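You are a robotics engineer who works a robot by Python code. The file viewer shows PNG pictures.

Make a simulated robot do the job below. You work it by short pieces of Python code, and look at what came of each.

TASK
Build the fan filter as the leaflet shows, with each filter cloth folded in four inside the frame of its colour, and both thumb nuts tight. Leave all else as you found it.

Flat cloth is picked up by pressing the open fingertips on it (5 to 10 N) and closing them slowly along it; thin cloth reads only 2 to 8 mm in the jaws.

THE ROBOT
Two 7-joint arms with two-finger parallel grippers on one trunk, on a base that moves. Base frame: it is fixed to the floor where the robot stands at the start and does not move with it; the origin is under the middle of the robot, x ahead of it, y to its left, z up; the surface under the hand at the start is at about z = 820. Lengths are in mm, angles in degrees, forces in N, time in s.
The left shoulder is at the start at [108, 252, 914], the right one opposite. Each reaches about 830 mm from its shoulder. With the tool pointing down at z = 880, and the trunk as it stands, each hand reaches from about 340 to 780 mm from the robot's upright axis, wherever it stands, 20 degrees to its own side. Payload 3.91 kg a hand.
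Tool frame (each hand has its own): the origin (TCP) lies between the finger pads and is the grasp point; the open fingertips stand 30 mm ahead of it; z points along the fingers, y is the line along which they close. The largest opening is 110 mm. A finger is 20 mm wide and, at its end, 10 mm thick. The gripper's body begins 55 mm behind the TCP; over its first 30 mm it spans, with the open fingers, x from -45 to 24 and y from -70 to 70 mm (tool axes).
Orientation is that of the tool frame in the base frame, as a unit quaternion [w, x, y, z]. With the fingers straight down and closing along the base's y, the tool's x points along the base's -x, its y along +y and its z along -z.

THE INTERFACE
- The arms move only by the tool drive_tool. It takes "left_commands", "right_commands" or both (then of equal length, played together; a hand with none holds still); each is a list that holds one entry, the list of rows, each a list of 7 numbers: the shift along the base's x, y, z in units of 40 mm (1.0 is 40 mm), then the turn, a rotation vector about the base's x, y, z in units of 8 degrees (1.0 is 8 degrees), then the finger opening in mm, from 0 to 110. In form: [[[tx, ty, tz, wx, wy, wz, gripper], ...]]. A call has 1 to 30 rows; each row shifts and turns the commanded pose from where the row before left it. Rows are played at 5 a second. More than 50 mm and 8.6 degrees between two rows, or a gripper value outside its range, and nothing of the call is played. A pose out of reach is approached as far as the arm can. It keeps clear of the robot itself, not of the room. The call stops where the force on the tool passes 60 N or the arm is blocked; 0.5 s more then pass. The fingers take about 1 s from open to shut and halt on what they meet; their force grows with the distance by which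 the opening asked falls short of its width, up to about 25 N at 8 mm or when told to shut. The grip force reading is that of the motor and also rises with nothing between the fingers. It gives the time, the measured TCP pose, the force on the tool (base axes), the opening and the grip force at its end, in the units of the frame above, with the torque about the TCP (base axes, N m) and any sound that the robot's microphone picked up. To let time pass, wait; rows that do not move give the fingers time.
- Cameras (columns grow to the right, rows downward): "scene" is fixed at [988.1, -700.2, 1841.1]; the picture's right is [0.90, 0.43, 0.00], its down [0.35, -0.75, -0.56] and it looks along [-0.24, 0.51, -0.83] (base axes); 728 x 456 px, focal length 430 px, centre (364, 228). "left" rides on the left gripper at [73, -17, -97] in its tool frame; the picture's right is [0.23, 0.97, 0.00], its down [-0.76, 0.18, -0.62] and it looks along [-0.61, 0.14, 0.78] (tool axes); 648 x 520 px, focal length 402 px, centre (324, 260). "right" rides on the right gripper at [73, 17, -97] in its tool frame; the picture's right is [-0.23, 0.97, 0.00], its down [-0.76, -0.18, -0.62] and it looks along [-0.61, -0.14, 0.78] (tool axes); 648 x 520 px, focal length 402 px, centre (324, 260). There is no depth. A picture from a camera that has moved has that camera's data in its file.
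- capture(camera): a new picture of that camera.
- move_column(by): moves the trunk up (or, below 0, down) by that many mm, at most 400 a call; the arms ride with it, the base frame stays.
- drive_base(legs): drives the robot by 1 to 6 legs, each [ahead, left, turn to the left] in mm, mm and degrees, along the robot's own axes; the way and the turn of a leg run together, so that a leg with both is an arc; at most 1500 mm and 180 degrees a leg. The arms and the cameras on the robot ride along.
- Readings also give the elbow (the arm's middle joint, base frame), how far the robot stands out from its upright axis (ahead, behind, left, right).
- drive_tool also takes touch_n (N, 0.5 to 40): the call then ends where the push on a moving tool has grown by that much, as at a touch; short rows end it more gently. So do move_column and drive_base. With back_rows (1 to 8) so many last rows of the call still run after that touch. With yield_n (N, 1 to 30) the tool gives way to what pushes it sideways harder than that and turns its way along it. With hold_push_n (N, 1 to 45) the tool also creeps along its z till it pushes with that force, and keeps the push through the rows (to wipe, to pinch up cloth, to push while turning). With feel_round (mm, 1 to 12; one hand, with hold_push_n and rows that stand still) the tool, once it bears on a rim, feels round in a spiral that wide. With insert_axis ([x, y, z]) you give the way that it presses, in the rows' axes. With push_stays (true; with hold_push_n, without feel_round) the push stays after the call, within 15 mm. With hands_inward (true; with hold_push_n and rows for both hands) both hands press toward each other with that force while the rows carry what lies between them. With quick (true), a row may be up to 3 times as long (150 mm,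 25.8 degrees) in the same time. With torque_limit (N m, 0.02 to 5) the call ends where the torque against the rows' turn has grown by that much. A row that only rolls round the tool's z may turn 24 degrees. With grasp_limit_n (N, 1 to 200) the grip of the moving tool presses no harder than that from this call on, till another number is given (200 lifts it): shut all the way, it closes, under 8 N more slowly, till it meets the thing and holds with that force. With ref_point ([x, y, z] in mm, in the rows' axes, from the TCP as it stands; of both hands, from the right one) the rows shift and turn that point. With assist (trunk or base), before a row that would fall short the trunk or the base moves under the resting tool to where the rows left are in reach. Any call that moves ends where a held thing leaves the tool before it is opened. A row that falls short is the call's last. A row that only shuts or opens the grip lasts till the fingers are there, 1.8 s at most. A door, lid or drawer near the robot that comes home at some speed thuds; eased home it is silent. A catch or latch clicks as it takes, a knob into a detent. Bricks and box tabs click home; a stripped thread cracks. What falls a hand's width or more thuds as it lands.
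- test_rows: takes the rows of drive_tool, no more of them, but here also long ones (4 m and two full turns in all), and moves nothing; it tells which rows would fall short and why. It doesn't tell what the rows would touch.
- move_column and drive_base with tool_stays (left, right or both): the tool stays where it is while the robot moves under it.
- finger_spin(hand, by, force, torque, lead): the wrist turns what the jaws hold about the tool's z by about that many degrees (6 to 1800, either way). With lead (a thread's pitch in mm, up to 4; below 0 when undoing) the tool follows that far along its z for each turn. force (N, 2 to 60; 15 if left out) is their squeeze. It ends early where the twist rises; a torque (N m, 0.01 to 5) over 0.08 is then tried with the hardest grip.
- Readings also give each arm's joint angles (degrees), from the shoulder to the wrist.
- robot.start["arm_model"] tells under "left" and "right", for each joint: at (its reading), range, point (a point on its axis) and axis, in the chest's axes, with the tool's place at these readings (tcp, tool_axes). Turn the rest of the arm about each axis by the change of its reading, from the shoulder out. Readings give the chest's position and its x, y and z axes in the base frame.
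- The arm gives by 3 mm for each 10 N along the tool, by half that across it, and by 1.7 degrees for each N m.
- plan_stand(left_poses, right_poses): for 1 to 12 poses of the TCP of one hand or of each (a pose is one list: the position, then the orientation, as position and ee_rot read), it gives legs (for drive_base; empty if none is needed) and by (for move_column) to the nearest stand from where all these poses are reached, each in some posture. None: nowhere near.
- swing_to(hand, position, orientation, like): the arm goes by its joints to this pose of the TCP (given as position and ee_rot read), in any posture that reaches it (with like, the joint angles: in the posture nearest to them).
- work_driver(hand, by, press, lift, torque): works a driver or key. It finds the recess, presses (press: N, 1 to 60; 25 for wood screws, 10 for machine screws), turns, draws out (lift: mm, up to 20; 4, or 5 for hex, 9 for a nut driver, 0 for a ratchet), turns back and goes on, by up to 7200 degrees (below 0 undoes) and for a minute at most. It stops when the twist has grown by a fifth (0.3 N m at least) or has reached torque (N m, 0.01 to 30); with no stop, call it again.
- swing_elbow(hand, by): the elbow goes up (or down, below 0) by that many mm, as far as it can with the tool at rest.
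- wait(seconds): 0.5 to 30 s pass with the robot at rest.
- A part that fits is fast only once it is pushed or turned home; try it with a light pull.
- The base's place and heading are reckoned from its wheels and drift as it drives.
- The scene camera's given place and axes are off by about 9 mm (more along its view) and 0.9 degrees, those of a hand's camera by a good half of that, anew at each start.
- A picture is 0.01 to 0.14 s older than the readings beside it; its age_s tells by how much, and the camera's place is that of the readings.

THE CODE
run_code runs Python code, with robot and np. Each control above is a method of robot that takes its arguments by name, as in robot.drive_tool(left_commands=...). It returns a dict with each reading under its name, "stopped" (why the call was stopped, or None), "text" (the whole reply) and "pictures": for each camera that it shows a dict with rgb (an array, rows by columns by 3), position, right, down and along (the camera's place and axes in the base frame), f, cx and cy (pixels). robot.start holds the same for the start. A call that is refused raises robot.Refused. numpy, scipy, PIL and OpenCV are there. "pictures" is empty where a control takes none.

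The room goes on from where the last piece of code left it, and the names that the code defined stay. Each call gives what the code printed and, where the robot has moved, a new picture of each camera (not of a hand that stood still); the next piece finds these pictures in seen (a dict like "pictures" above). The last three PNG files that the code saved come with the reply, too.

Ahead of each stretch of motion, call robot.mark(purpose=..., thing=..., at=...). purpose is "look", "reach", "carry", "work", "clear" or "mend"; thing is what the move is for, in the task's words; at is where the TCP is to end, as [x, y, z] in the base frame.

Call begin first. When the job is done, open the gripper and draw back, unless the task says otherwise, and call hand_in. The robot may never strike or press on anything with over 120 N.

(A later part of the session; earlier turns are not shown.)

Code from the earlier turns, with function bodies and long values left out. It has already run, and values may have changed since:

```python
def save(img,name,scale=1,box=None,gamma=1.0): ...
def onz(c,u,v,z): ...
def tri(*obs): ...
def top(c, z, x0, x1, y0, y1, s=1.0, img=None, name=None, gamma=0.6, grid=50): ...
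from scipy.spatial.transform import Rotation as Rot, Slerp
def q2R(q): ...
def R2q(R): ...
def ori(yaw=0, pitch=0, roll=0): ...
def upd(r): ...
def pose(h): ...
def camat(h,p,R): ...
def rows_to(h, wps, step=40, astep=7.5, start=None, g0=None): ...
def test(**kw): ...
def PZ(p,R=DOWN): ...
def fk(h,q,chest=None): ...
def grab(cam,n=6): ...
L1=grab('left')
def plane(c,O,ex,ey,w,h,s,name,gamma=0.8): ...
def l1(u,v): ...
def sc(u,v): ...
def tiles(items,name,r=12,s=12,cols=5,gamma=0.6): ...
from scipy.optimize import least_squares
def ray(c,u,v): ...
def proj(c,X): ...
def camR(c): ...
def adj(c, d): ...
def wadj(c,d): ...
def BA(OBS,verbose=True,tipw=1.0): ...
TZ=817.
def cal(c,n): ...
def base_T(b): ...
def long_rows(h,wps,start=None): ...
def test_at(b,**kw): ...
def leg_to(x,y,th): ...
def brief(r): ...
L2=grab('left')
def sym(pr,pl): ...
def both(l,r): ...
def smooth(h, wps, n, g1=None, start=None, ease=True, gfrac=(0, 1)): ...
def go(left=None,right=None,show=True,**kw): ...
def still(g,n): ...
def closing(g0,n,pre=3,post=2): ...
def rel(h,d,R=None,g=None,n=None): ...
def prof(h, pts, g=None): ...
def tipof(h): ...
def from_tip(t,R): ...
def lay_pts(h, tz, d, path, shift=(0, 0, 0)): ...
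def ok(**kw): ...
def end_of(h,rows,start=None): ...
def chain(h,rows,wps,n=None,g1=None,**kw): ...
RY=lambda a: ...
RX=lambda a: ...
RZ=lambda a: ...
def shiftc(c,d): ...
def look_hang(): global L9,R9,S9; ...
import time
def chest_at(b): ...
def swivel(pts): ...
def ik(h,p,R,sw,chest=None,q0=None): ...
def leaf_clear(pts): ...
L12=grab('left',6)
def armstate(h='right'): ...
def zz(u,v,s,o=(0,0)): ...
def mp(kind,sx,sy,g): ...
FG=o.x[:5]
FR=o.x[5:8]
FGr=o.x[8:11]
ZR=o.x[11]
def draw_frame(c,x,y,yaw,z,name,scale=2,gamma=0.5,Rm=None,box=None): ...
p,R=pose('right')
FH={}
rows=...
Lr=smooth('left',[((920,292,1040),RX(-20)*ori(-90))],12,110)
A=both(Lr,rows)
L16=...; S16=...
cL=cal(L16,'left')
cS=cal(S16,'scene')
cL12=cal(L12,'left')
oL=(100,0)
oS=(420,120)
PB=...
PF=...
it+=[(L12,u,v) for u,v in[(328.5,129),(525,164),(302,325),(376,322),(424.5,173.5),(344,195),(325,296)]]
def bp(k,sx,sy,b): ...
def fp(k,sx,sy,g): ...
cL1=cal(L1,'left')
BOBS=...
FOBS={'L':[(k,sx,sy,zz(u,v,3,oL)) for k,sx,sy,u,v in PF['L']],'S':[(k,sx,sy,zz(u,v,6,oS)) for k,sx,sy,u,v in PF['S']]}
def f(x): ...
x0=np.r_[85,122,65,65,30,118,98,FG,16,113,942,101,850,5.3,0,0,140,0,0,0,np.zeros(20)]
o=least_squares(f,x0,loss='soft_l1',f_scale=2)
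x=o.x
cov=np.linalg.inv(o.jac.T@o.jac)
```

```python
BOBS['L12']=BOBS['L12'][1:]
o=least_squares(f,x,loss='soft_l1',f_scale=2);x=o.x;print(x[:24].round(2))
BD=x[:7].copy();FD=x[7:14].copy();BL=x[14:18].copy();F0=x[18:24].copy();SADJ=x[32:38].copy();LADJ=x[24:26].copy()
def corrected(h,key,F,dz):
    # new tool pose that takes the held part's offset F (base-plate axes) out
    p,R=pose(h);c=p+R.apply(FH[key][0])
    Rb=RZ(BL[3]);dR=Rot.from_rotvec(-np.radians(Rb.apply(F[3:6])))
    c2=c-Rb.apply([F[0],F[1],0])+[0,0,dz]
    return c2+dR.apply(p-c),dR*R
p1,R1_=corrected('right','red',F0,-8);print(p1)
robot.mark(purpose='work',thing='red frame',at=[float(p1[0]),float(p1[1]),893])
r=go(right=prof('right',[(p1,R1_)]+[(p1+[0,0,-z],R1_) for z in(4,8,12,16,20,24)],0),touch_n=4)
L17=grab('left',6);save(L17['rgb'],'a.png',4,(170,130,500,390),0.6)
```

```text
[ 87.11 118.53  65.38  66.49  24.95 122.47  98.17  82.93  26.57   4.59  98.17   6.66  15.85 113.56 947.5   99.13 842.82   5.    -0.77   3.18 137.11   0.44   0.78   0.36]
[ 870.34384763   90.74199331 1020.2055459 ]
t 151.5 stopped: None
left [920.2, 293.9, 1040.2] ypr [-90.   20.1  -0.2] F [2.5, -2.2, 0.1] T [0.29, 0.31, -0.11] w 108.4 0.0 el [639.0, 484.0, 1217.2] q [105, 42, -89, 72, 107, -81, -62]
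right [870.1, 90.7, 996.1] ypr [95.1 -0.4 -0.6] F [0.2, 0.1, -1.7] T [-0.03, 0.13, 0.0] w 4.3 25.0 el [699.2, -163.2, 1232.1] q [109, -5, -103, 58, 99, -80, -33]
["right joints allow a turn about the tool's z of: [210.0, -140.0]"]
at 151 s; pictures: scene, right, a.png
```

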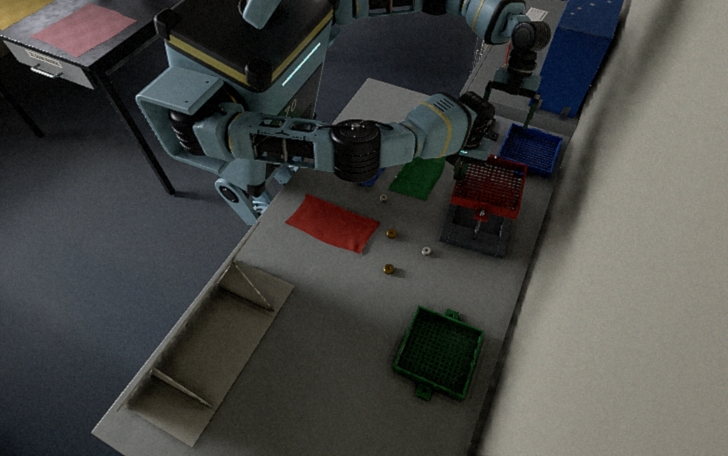

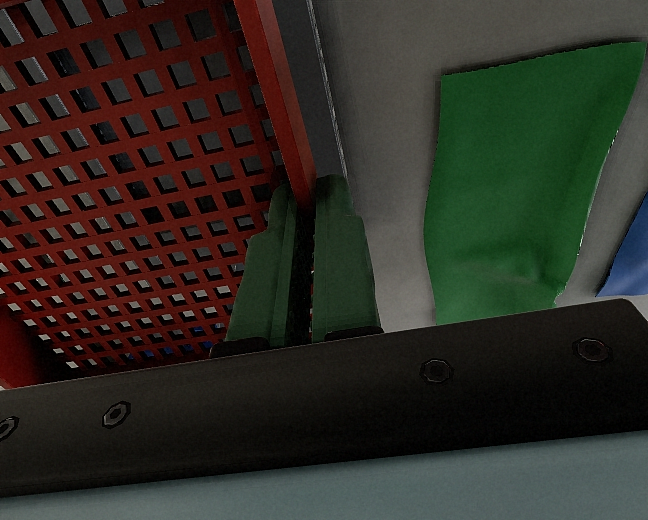

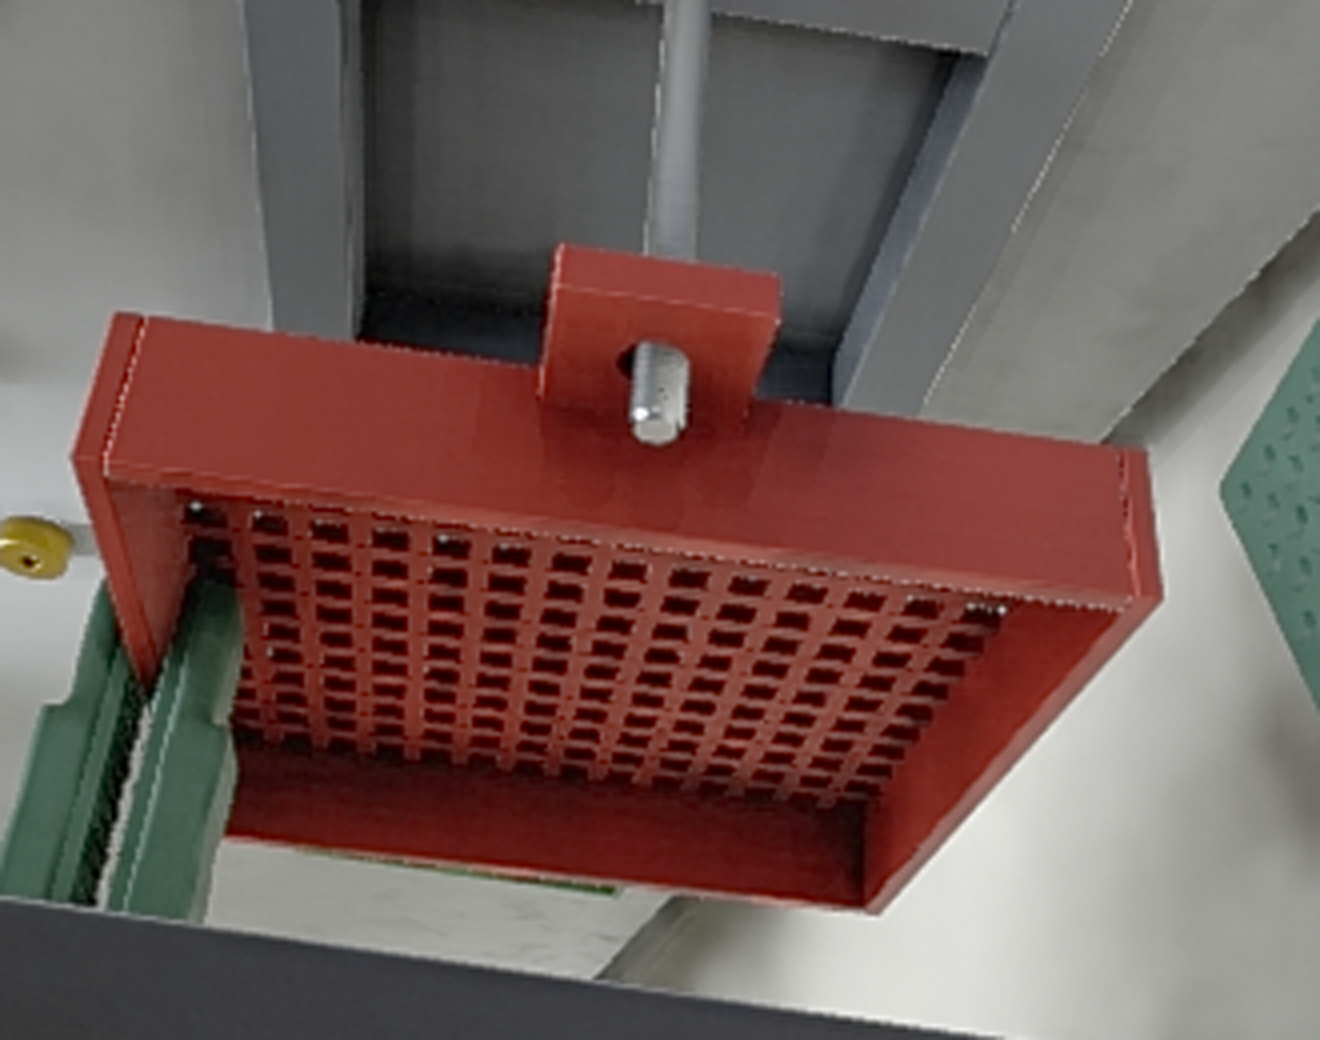

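```python
p,R=pose('right');print(p)
SEAT={'red_in':(p.copy(),R)}
robot.mark(purpose='work',thing='red frame',at=[871,91,893])
r=go(right=prof('right',[(p+[.7,0,-z],R) for z in(10,28,48,68,85,94)],0))
if r['stopped'] is None and r['right_ft_force'][2]<3:
    r=go(right=[[0,0,-3/40,0,0,0,0.]]*6,touch_n=4)
    L17=grab('left',6);save(L17['rgb'],'a.png',3,(150,0,550,330),0.6)
```

```text
[870.1  90.7 996.1]
t 153.1 stopped: None
left [920.6, 294.0, 1040.8] ypr [-90.   20.1  -0.2] F [2.5, -2.3, 0.0] T [0.3, 0.3, -0.11] w 108.4 0.0 el [637.9, 483.0, 1218.0] q [105, 42, -89, 71, 107, -81, -62]
right [871.3, 90.9, 902.4] ypr [94.9 -0.4 -0.6] F [0.6, 0.1, -1.5] T [-0.03, 0.11, -0.05] w 4.3 25.0 el [692.1, -146.2, 1178.9] q [100, -8, -108, 51, 95, -73, -36]
["right joints allow a turn about the tool's z of: [210.0, -130.0]"]
t 154.6 stopped: stopped in row 5 (right hand): the force on the tool changed by as much as was asked; the commanded pose now lies on the row's line, as far along as the tool got
left [920.5, 293.9, 1040.5] ypr [-90.   20.1  -0.2] F [2.7, -2.1, 0.1] T [0.28, 0.33, -0.11] w 108.4 0.0 el [638.9, 483.0, 1218.2] q [105, 42, -89, 71, 107, -81, -62]
right [871.4, 90.8, 892.8] ypr [94.9 -0.4 -0.7] F [0.9, 0.2, 0.5] T [0.0, 0.08, -0.03] w 4.3 24.9 el [691.1, -144.3, 1172.0] q [99, -9, -108, 50, 95, -72, -36]
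["right joints allow a turn about the tool's z of: [210.0, -130.0]", "stopped in row 5 (right hand): the force on the tool changed by as much as was asked; the commanded pose now lies on the row's line, as far along as the tool got"]
at 155 s; pictures: scene, right, a.png
```

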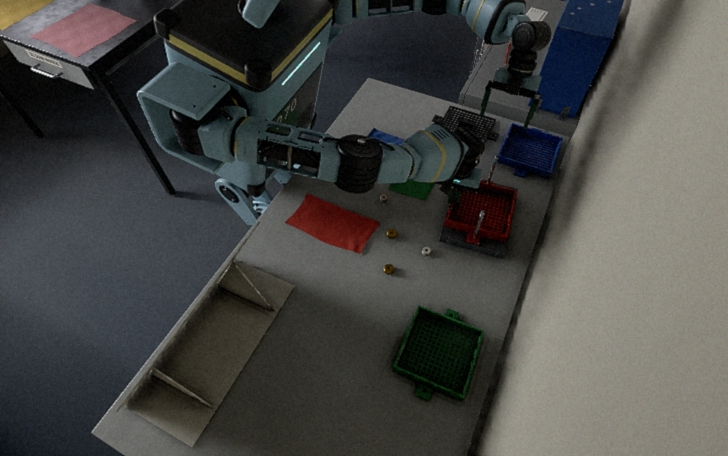

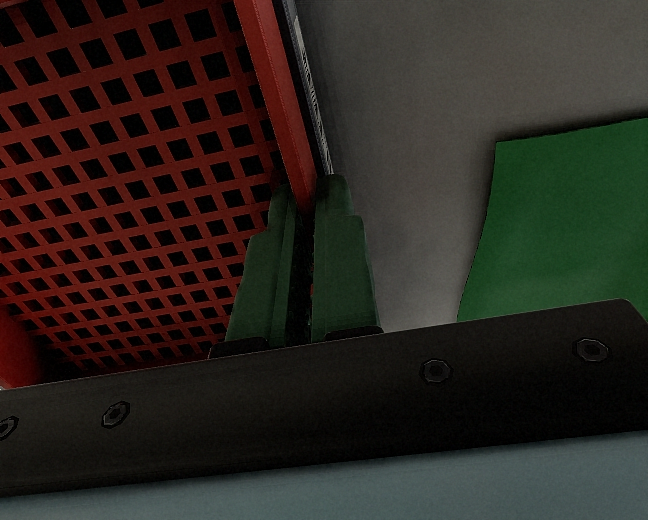

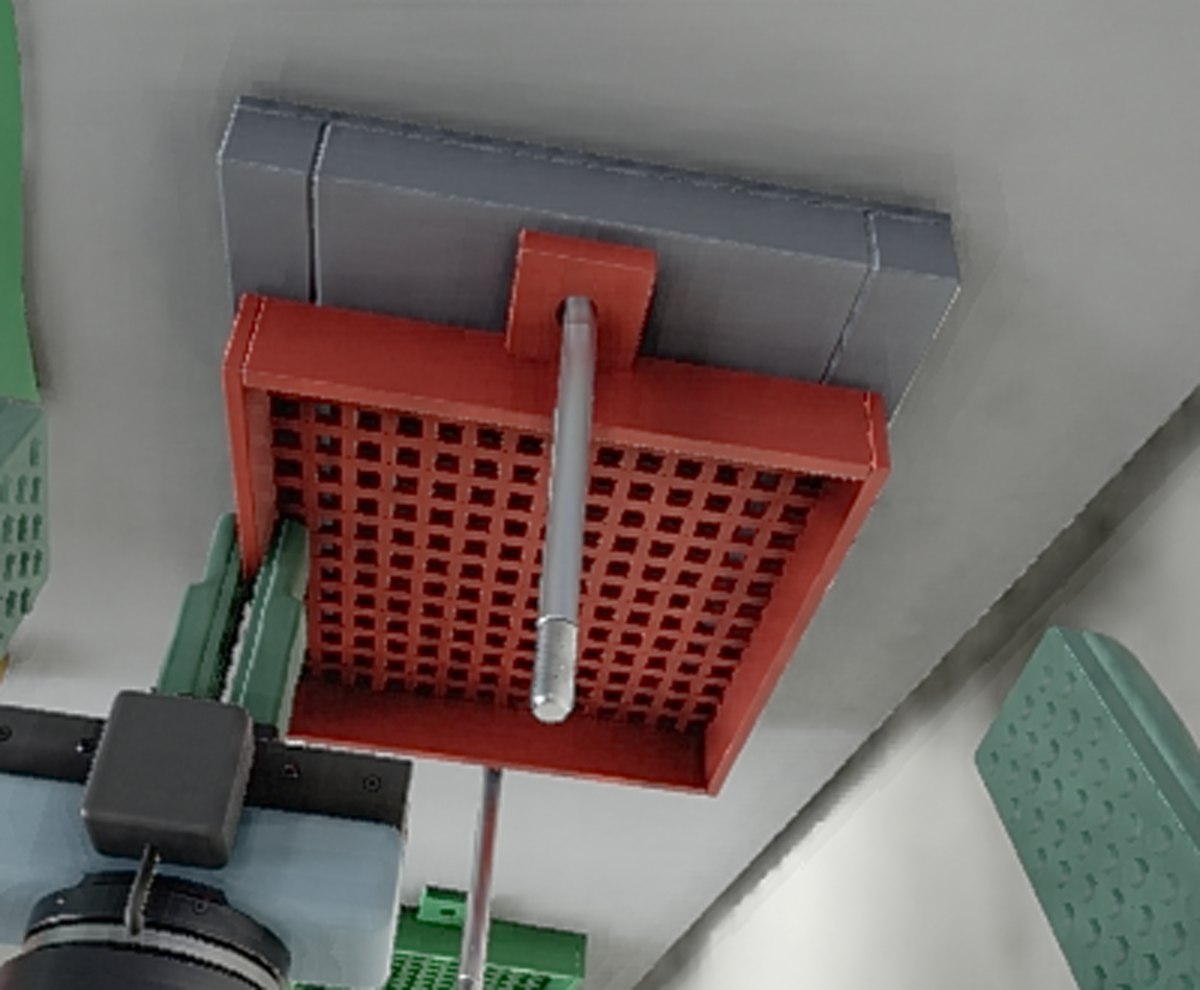

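```python
p,R=pose('right');SEAT['red']=(p.copy(),R)
rows=prof('right',[(p,R,14),(p+[0,0,3],R,24),(p+[0,0,22],R,26),(p+[-3,0,55],R,28)])
rows=chain('right',rows,[((850,70,1060),ori(93)),((870,-200,1075),ori(90)),((893,-321,1070),ori(90))],16,30)
pl,Rl=pose('left')
Lr=still(110,4);Lr=chain('left',Lr,[((750,290,1060),RX(-5)*ori(-90)),((600,50,1020),ori(-92)),((573,-92,925),ori(-92))],16,54)
A=dict(left=Lr,right=rows)
if ok(**A):
    robot.mark(purpose='reach',thing='red filter cloth',at=[573,-92,925])
    r=go(**A);armstate()
    L18=grab('left',6);R18=grab('right',8)
    top(cal(L18,'left'),TZ+3,420,740,-220,20,3.5,None,'a.png',0.7,grid=20);
    draw_frame(cal(R18,'right'),*FGr,ZR,'b.png')
```

```text
t 160.0 stopped: None
left [573.7, -92.3, 924.9] ypr [-91.9   0.3   0. ] F [1.9, -1.6, 1.1] T [0.23, 0.24, 0.01] w 53.6 0.1 el [688.2, 190.1, 1172.0] q [98, -11, -104, 105, 79, -80, 26]
right [891.9, -320.5, 1070.5] ypr [90.2 -0.  -0.2] F [0.2, 0.2, -0.2] T [0.0, 0.03, 0.0] w 29.5 0.0 el [611.0, -448.1, 1270.0] q [118, 48, -104, 79, 99, -87, -60]
["left joints allow a turn about the tool's z of: [190.0, -150.0]", "right joints allow a turn about the tool's z of: [230.0, -110.0]"]
swivel 9.0 leaflet [171.0, 199.0, 251.0]
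at 160 s; pictures: scene, right, left, a.png, b.png
```

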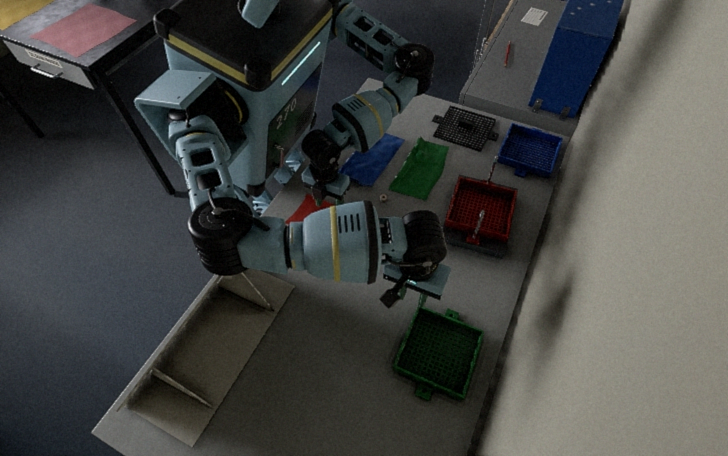

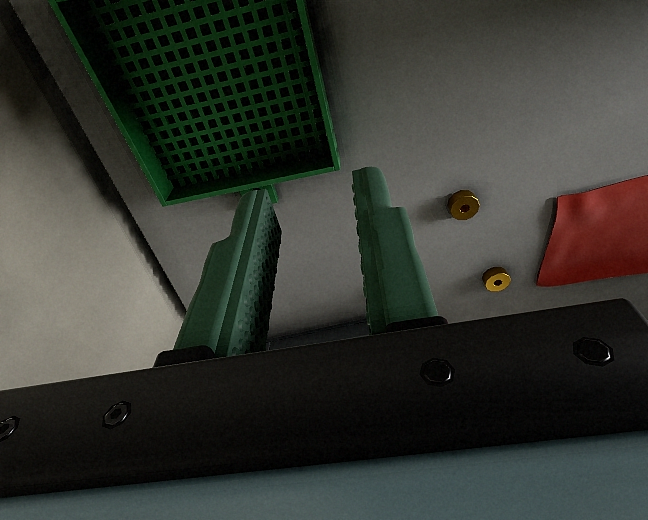

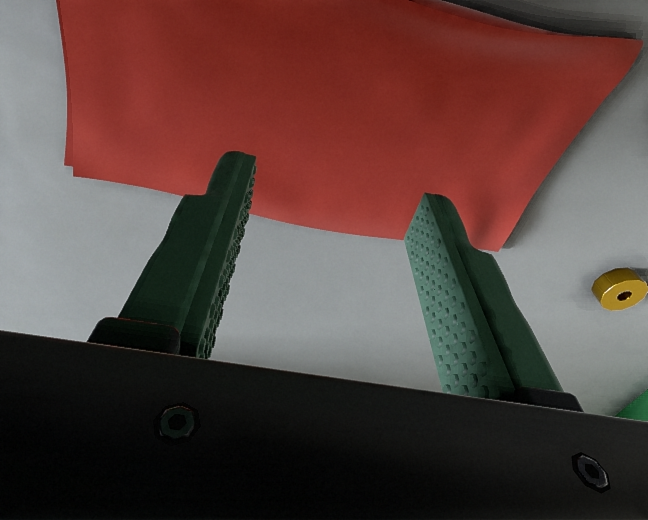

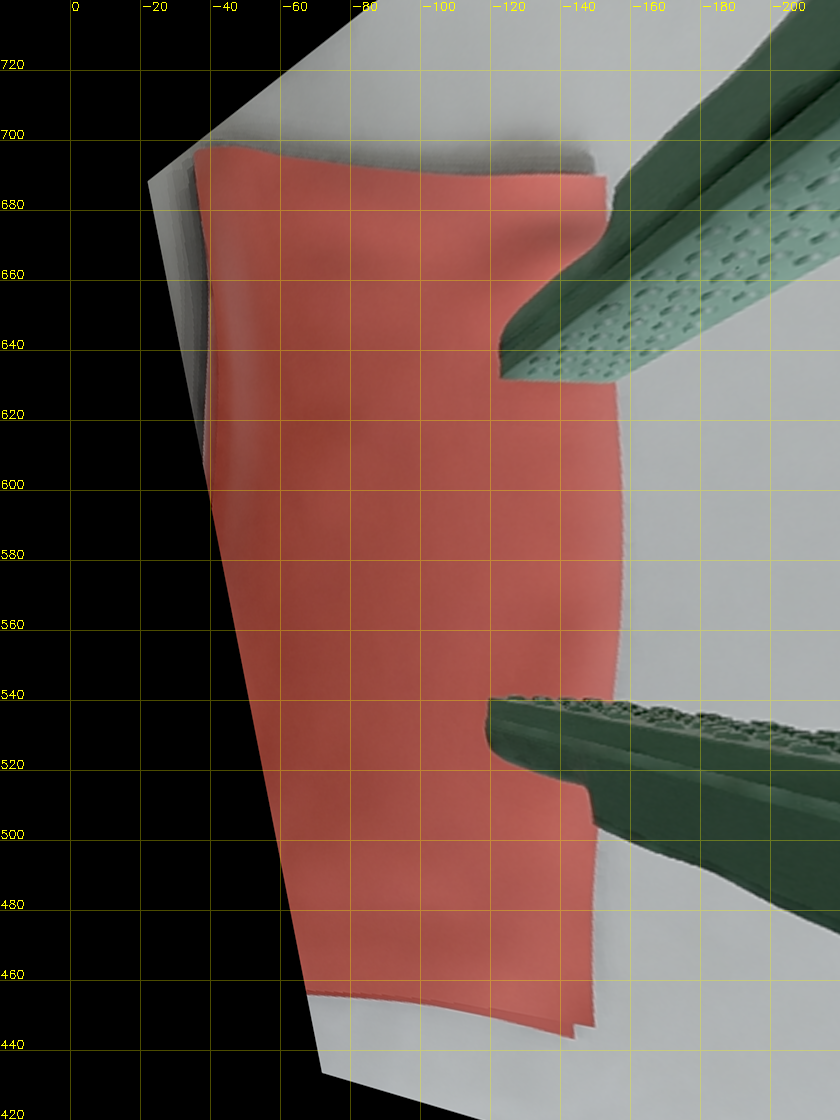

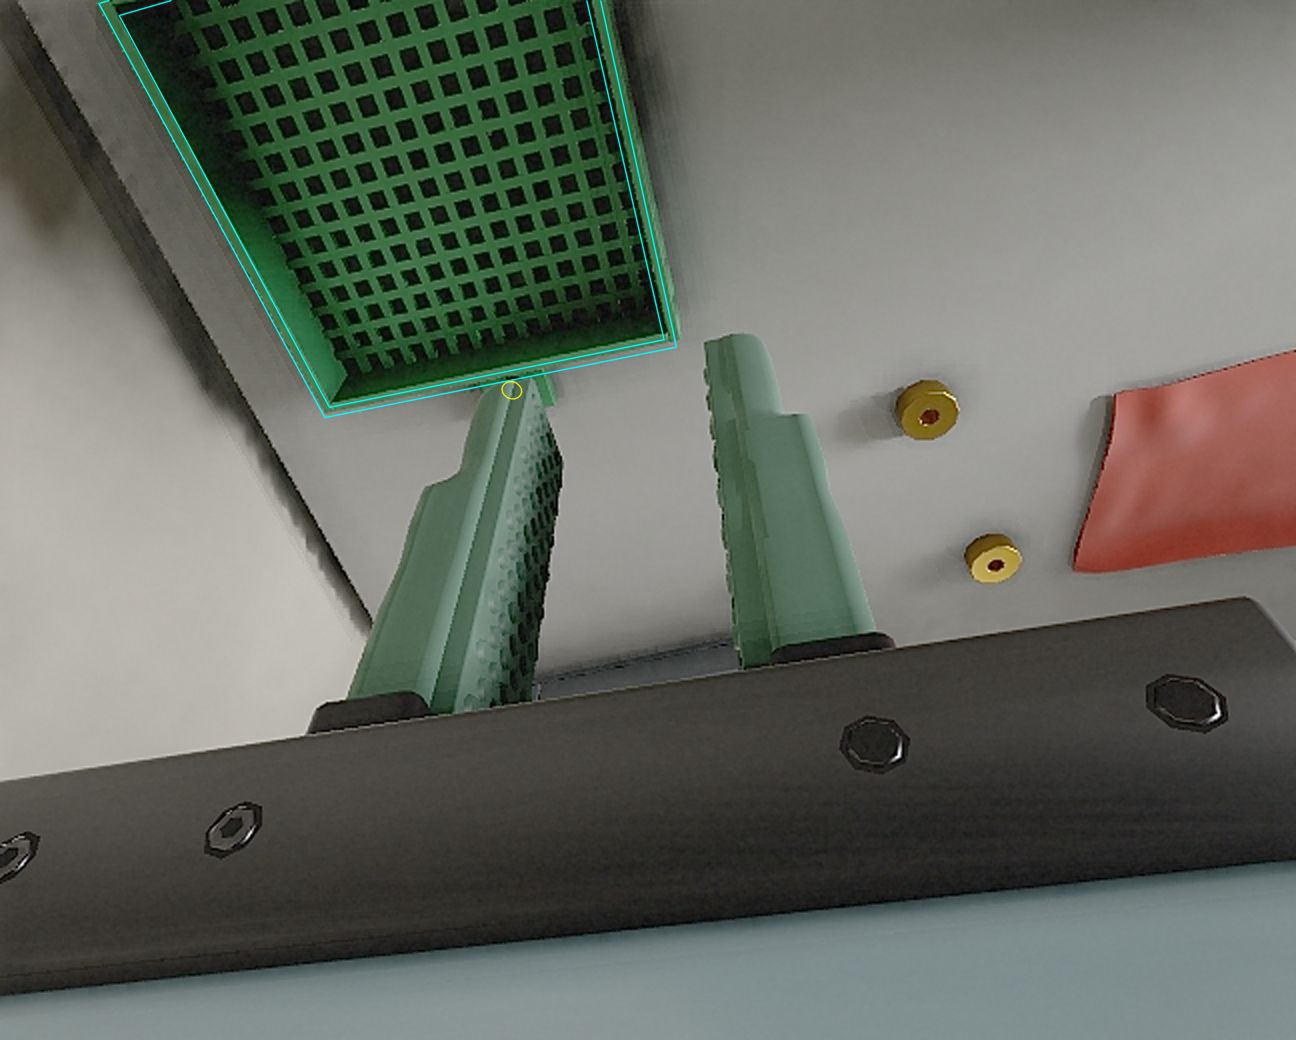

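```python
robot.mark(purpose='reach',thing='red filter cloth',at=[572,-97,852])
A=smooth('left',[((572,-97,895),ori(-93)),((572,-97,856),ori(-93))],4,50)
if ok(left=A):
    r=go(left=A)
    if r['stopped'] is None and r['left_ft_force'][2]<9:
        robot.mark(purpose='work',thing='red filter cloth',at=[572,-97,850])
        r=go(left=closing(50,10,3,2),hold_push_n=8)
        L8=grab('left',4);S8=grab('scene',4)
        save(L8['rgb'],'a.png',2.2,(0,0,648,420),0.6)
```

```text
t 161.2 stopped: None
left [571.5, -97.5, 856.4] ypr [-92.8  -0.3   0.3] F [2.0, -1.8, 1.0] T [0.26, 0.26, 0.01] w 50.6 0.0 el [675.0, 178.0, 1133.1] q [91, -13, -111, 98, 73, -76, 24]
right [891.9, -320.4, 1070.6] ypr [90.2 -0.  -0.2] F [-0.2, -0.1, -0.3] T [0.03, -0.01, -0.01] w 29.5 0.1 el [611.0, -448.1, 1270.0] q [118, 48, -104, 79, 99, -87, -60]
["left joints allow a turn about the tool's z of: [130.0, -180.0]"]
t 169.7 stopped: None
left [571.7, -97.9, 849.8] ypr [-93.2   0.   -0.2] F [0.5, -1.7, 8.4] T [0.33, 0.28, 0.01] w 8.3 8.9 el [673.9, 180.0, 1128.1] q [90, -13, -111, 97, 72, -75, 22]
right [891.6, -320.3, 1070.7] ypr [90.2 -0.  -0.2] F [0.0, -0.1, -0.3] T [0.02, 0.02, 0.0] w 29.5 0.1 el [611.0, -448.1, 1270.0] q [118, 48, -104, 79, 99, -87, -60]
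['left_mean force: [1.12, -1.85, 7.13]', 'right_mean force: [0.04, -0.15, -0.22]', "left joints allow a turn about the tool's z of: [130.0, -180.0]"]
at 170 s; pictures: scene, left, a.png
```

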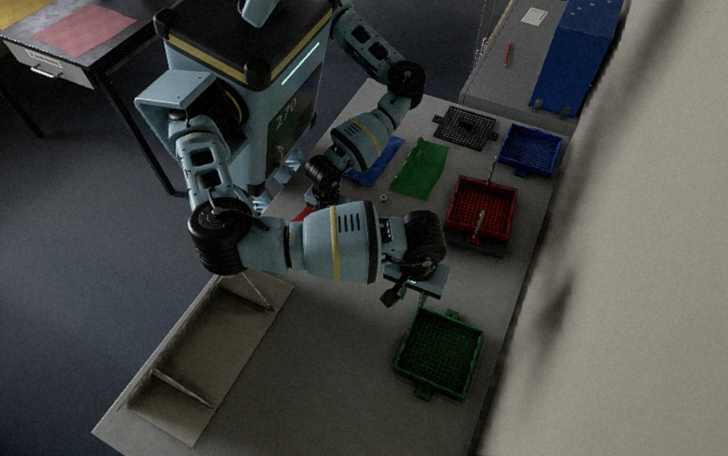

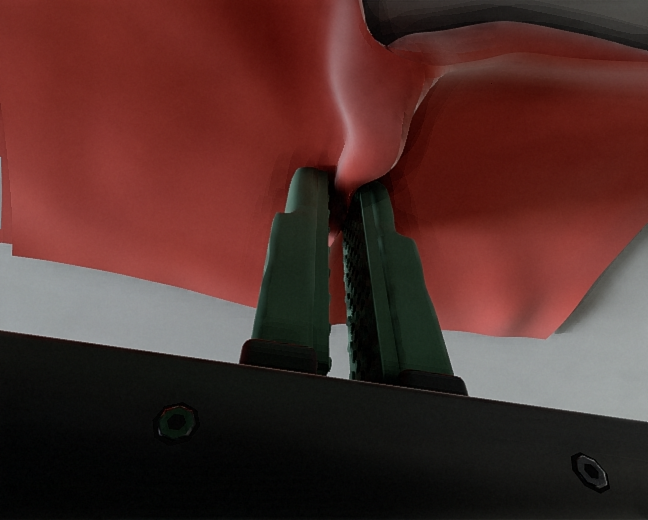

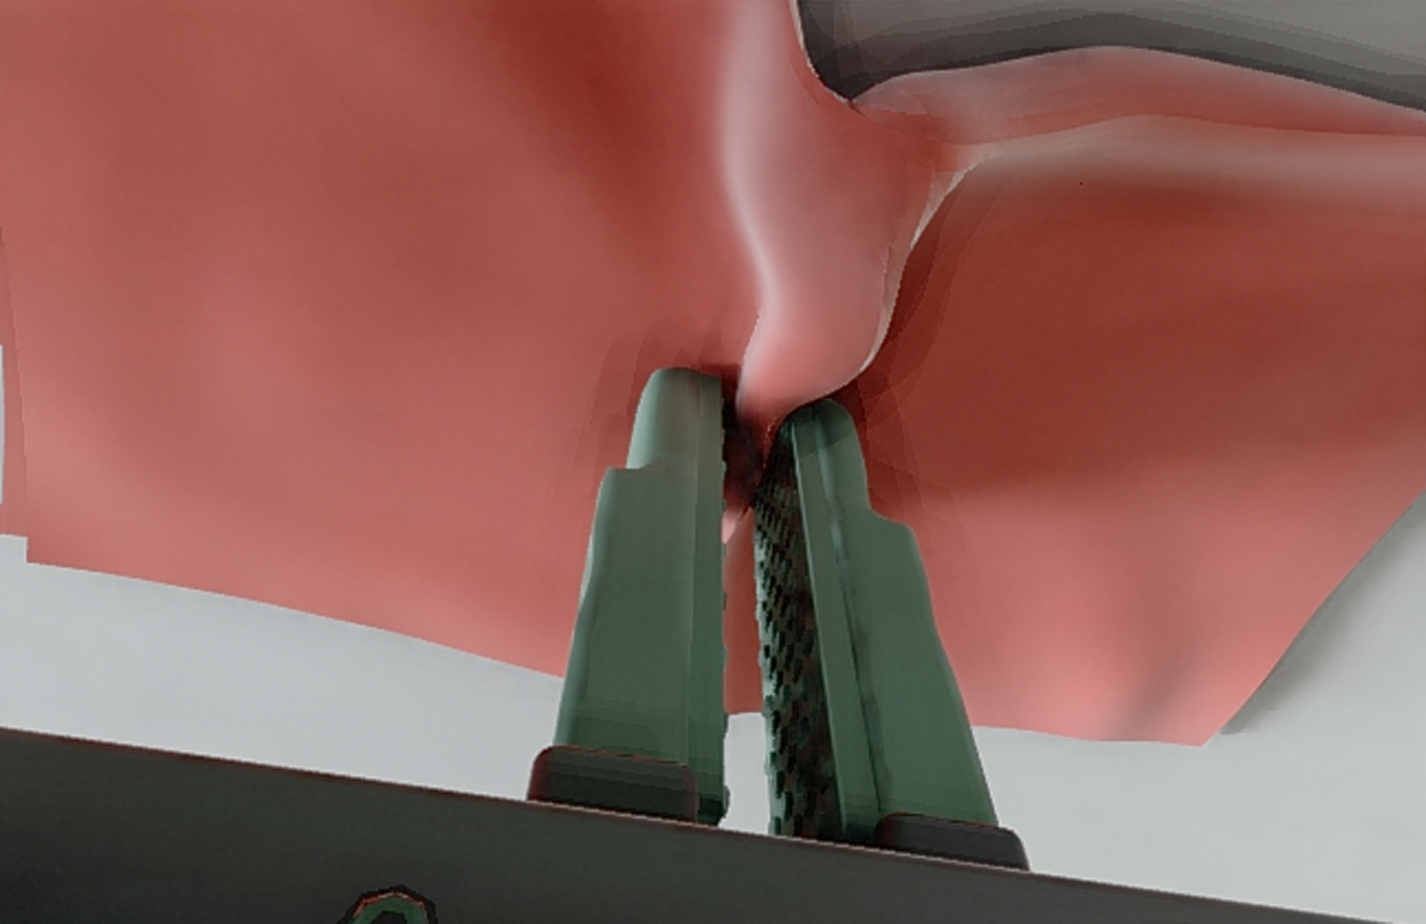

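```python
robot.mark(purpose='work',thing='red filter cloth',at=[600,-70,1000])
p,R=pose('left')
A=prof('left',[(p+[0,0,z],R) for z in(4,14,32,56,82,106)]+[(p+[6,5,128],R),(p+[18,16,144],R),(p+[28,27,150],R)],0)
if ok(left=A):
    r=go(left=A)
    time.sleep(1)
    L8=grab('left',2);S8=grab('scene',3)
    save(L8['rgb'],'a.png',3,(130,0,530,380),0.6)
    save(S8['rgb'],'b.png',7,(280,130,420,260),0.6)
```

```text
t 172.0 stopped: None
left [600.2, -70.1, 998.0] ypr [-93.2  -0.2   0.1] F [2.1, -1.5, 0.9] T [0.21, 0.26, 0.01] w 3.6 24.7 el [699.0, 221.1, 1208.1] q [104, -5, -94, 109, 86, -87, 21]
right [891.9, -320.4, 1070.6] ypr [90.2 -0.  -0.2] F [0.2, -0.2, -0.2] T [0.02, 0.03, 0.0] w 29.5 0.1 el [611.0, -448.1, 1270.0] q [118, 48, -104, 79, 99, -87, -60]
["left joints allow a turn about the tool's z of: [190.0, -150.0]"]
at 173 s; pictures: scene, left, a.png, b.png
```

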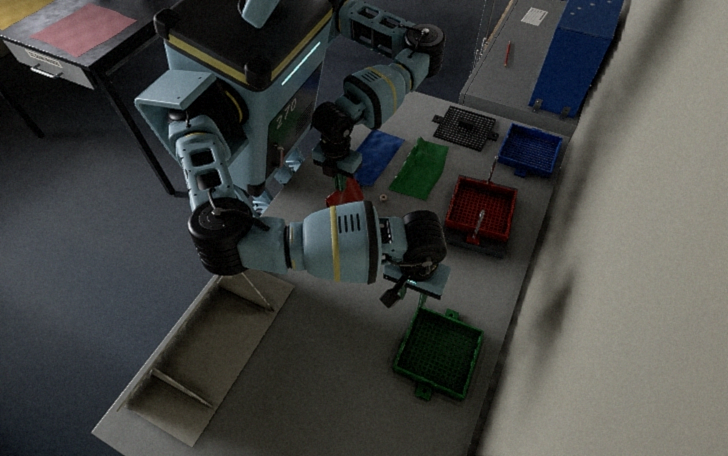

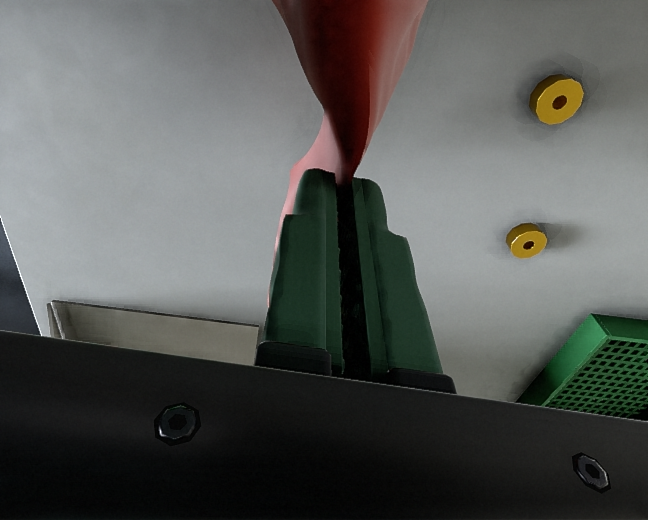

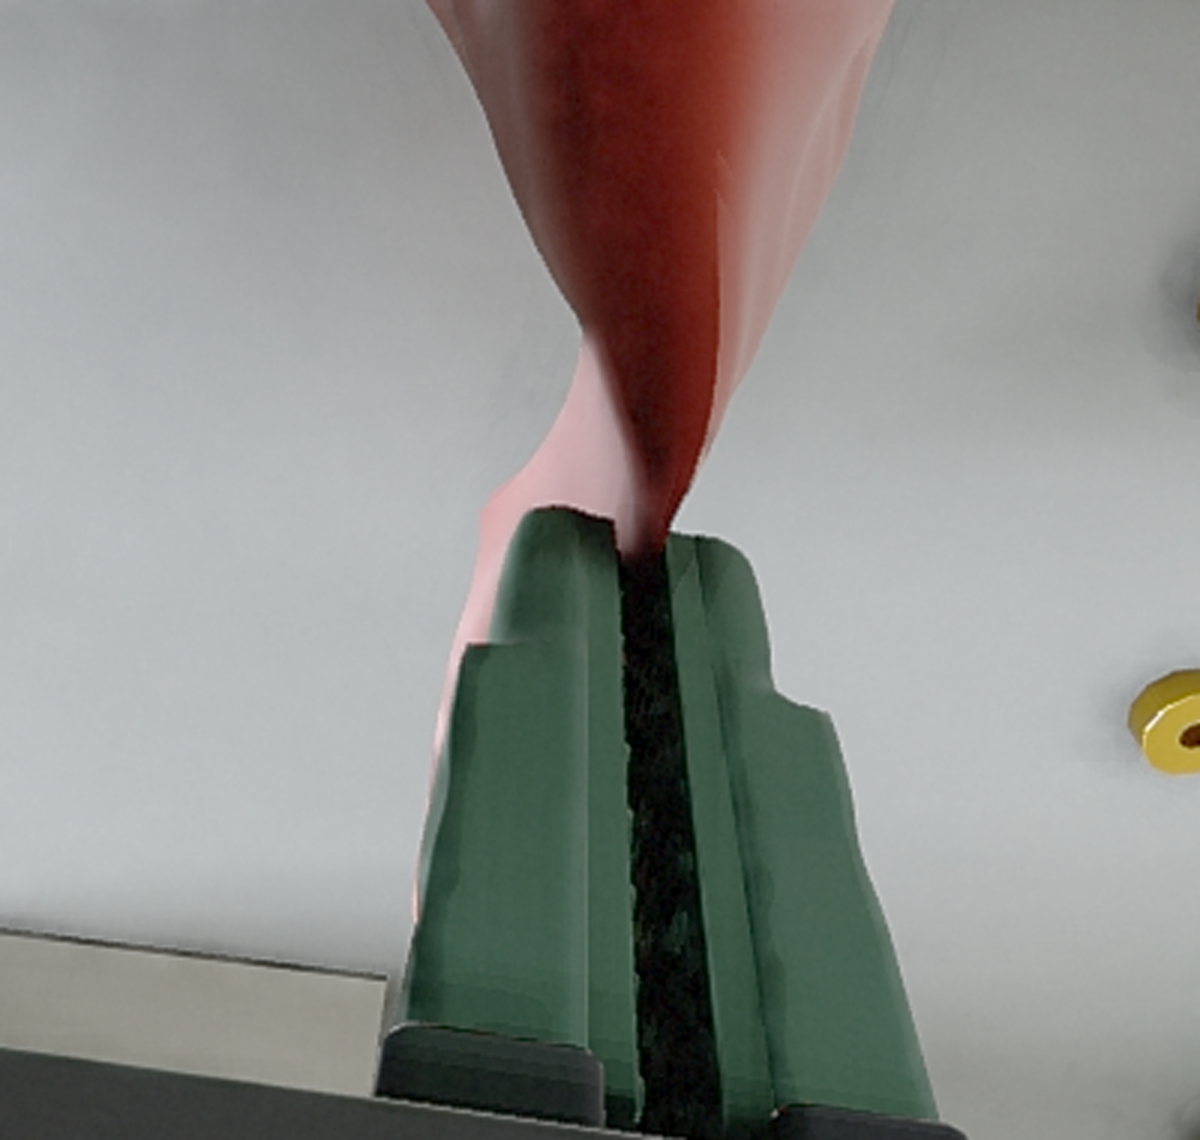

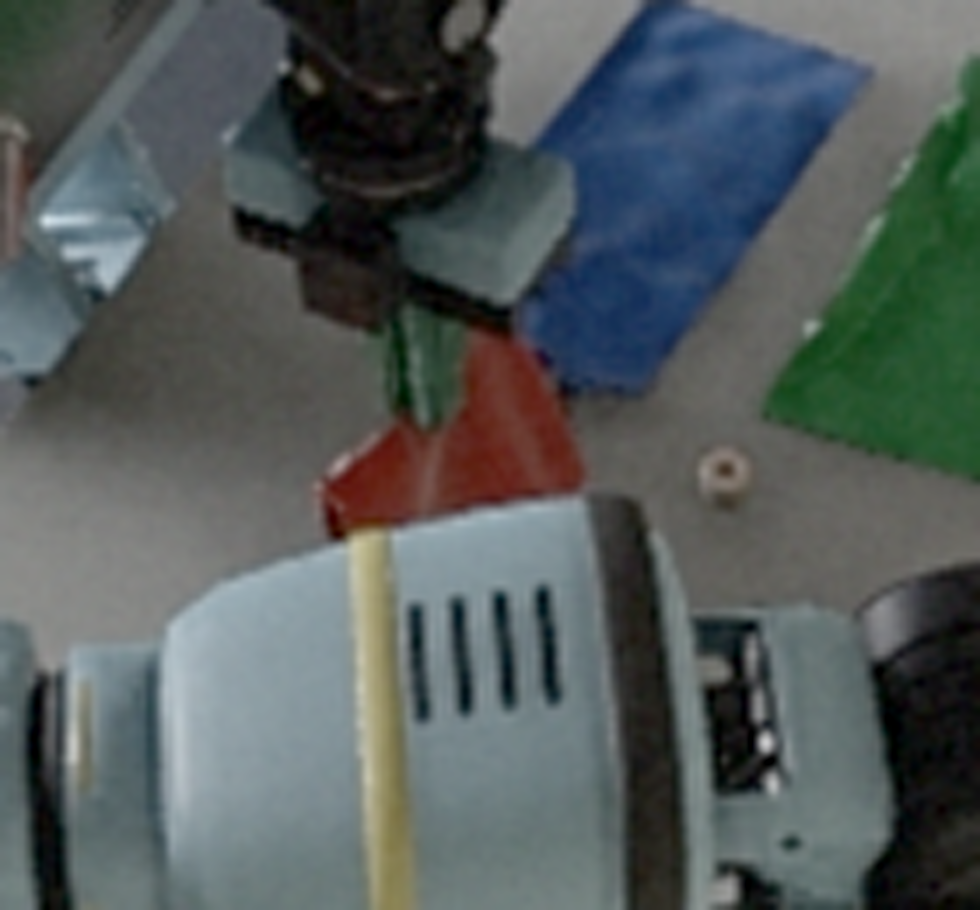

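```python
def inb(x,y,z): return RZ(BL[3]).apply([x,y,z])+BL[:3]
def layR(tilt,yaw0=-90): return RZ(BL[3])*RY(-tilt)*ori(yaw0)
Rh=layR(14);ph=from_tip(inb(45,0,150),Rh);print(ph)
A=smooth('left',[((700,60,1030),ori(-88)),((800,88,1035),layR(5)),(ph,Rh)],14,0)
robot.mark(purpose='carry',thing='red filter cloth',at=[float(v) for v in ph])
if ok(left=A):
    r=go(left=A)
    time.sleep(1.5)
    L8=grab('left',2);S8=grab('scene',4)
    save(L8['rgb'],'a.png',2.2,(0,0,648,420),0.6)
    save(S8['rgb'],'b.png',8,(430,120,560,260),0.6)
```

```text
[ 985.09374327  102.42333509 1021.93195478]
t 176.2 stopped: None
left [984.6, 101.7, 1021.9] ypr [-85.    0.   13.9] F [0.6, -1.6, 0.5] T [0.22, 0.14, 0.04] w 3.4 25.2 el [704.9, 297.9, 1219.9] q [106, 8, -93, 54, 81, -79, -38]
right [891.9, -320.4, 1070.6] ypr [90.2 -0.  -0.2] F [0.1, 0.0, -0.1] T [0.01, 0.03, 0.0] w 29.5 0.0 el [611.0, -448.1, 1269.0] q [118, 48, -104, 79, 99, -87, -60]
["left joints allow a turn about the tool's z of: [130.0, -210.0]"]
at 178 s; pictures: scene, left, a.png, b.png
```

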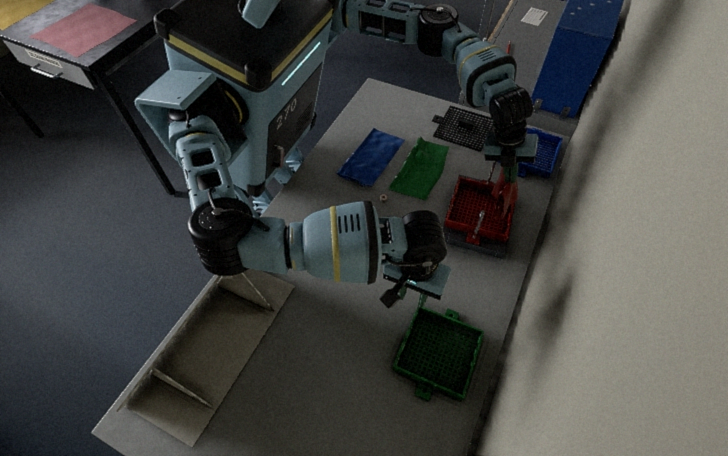

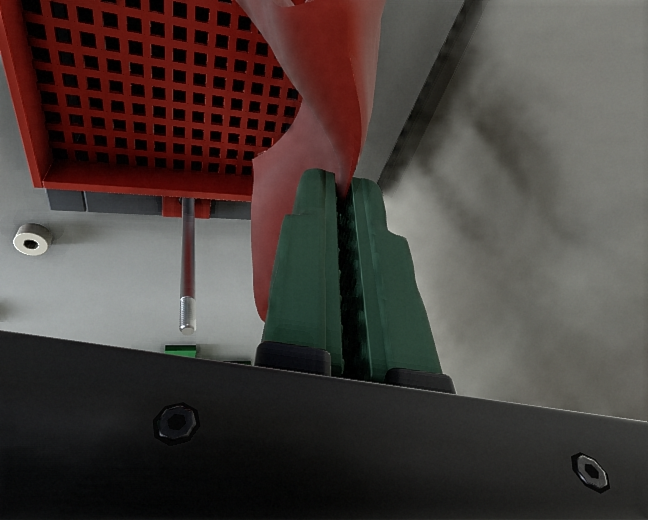

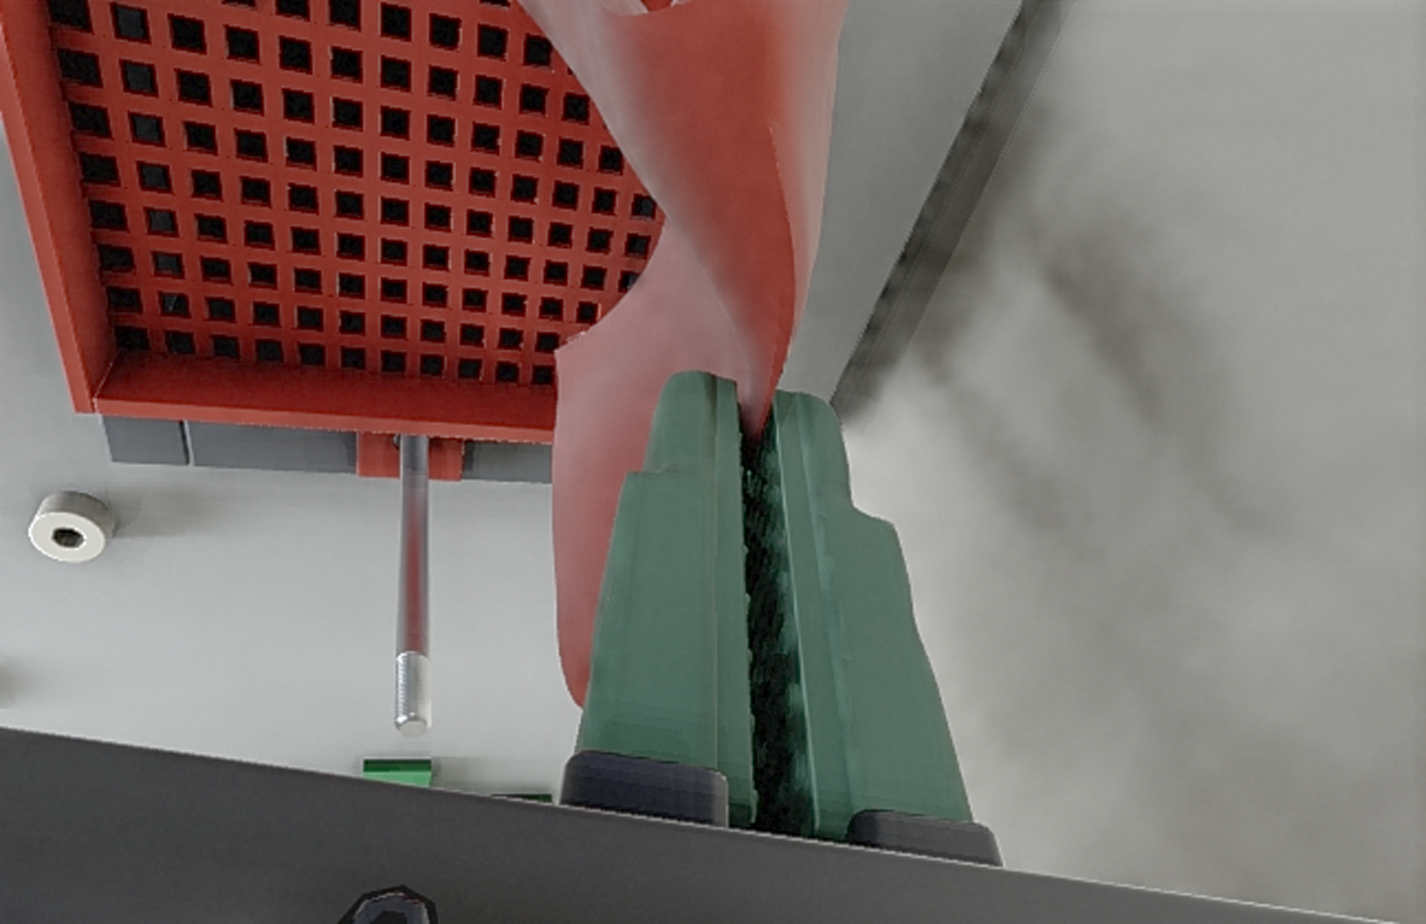

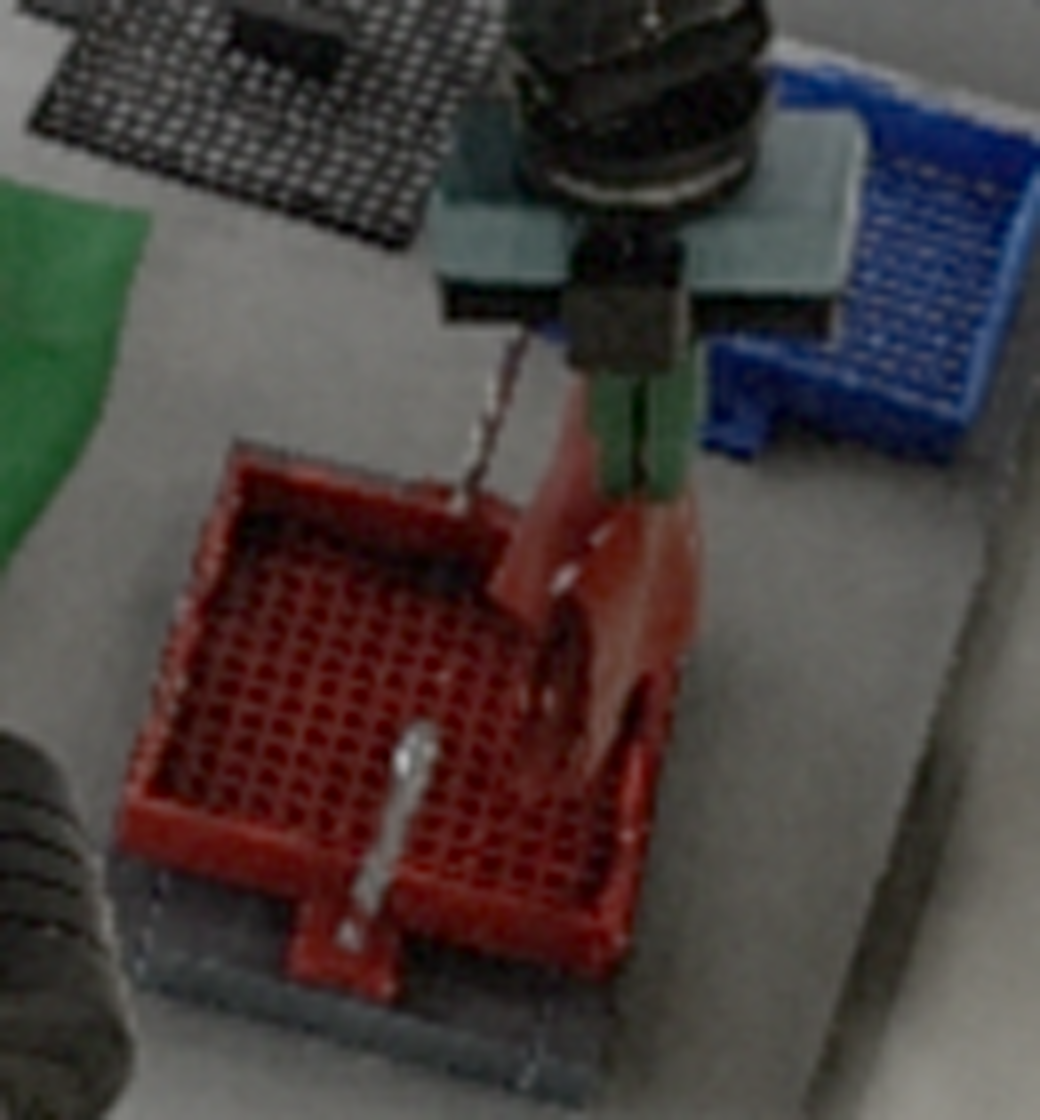

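```python
L8=grab('left',4);S8=grab('scene',12)
im=S8['rgb'][165:235,480:530]
g=im[...,1]/(im[...,0]+5)
def nz(a): 
    lo,hi=np.percentile(a,[1,99]);return np.clip((a-lo)/(hi-lo),0,1)*255
out=np.hstack([np.repeat(nz(im[...,0])[...,None],3,2),np.repeat(nz(np.minimum(g,.6))[...,None],3,2),255*(im/im.max())**.6])
save(out,'a.png',10)
cS2=wadj(cal(S8,'scene'),SADJ);cl=cal(L8,'left')
def tob(X): return RZ(-BL[3]).apply(np.array(X)-BL[:3])
print(proj(cS2,tipof('left')))
for hh in(30,40,50,60): print(hh,[proj(cS2,inb(x,y,hh)).round(1) for x,y in[(45,-60),(45,60),(20,-60),(20,60)]])
print(tob(cl['position']))
for z in(40,60,100,140): print(z,[tob(onz(cl,u,v,BL[2]+z)).round(0) for u,v in[(252,158),(300,100),(236,0),(385,0),(262,320),(290,5)]])
```

```text
[509.39087365 179.70662899]
30 [array([494.8, 225.1]), array([502.3, 192.3]), array([485.5, 222.6]), array([493.4, 190.2])]
40 [array([495.7, 222.9]), array([503.1, 190.1]), array([486.3, 220.5]), array([494.2, 187.9])]
50 [array([496.5, 220.7]), array([504. , 187.8]), array([487.1, 218.3]), array([495. , 185.6])]
60 [array([497.4, 218.5]), array([504.8, 185.4]), array([487.9, 216.1]), array([495.8, 183.3])]
[ -0.21070384  67.79523482 257.81612187]
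40 [array([ 34., -44.,  40.]), array([56., -7., 40.]), array([18., 33., 40.]), array([88., 47., 40.]), array([  59., -191.,   40.]), array([43., 36., 40.])]
60 [array([ 31., -34.,  60.]), array([51.,  0., 60.]), array([16., 36., 60.]), array([80., 49., 60.]), array([  54., -167.,   60.]), array([39., 39., 60.])]
100 [array([ 25., -13., 100.]), array([ 40.,  14., 100.]), array([ 13.,  43., 100.]), array([ 64.,  53., 100.]), array([  43., -120.,  100.]), array([ 31.,  45., 100.])]
140 [array([ 18.,   7., 140.]), array([ 30.,  27., 140.]), array([ 10.,  49., 140.]), array([ 48.,  57., 140.]), array([ 32., -72., 140.]), array([ 23.,  51., 140.])]
at 178 s; pictures: a.png
```

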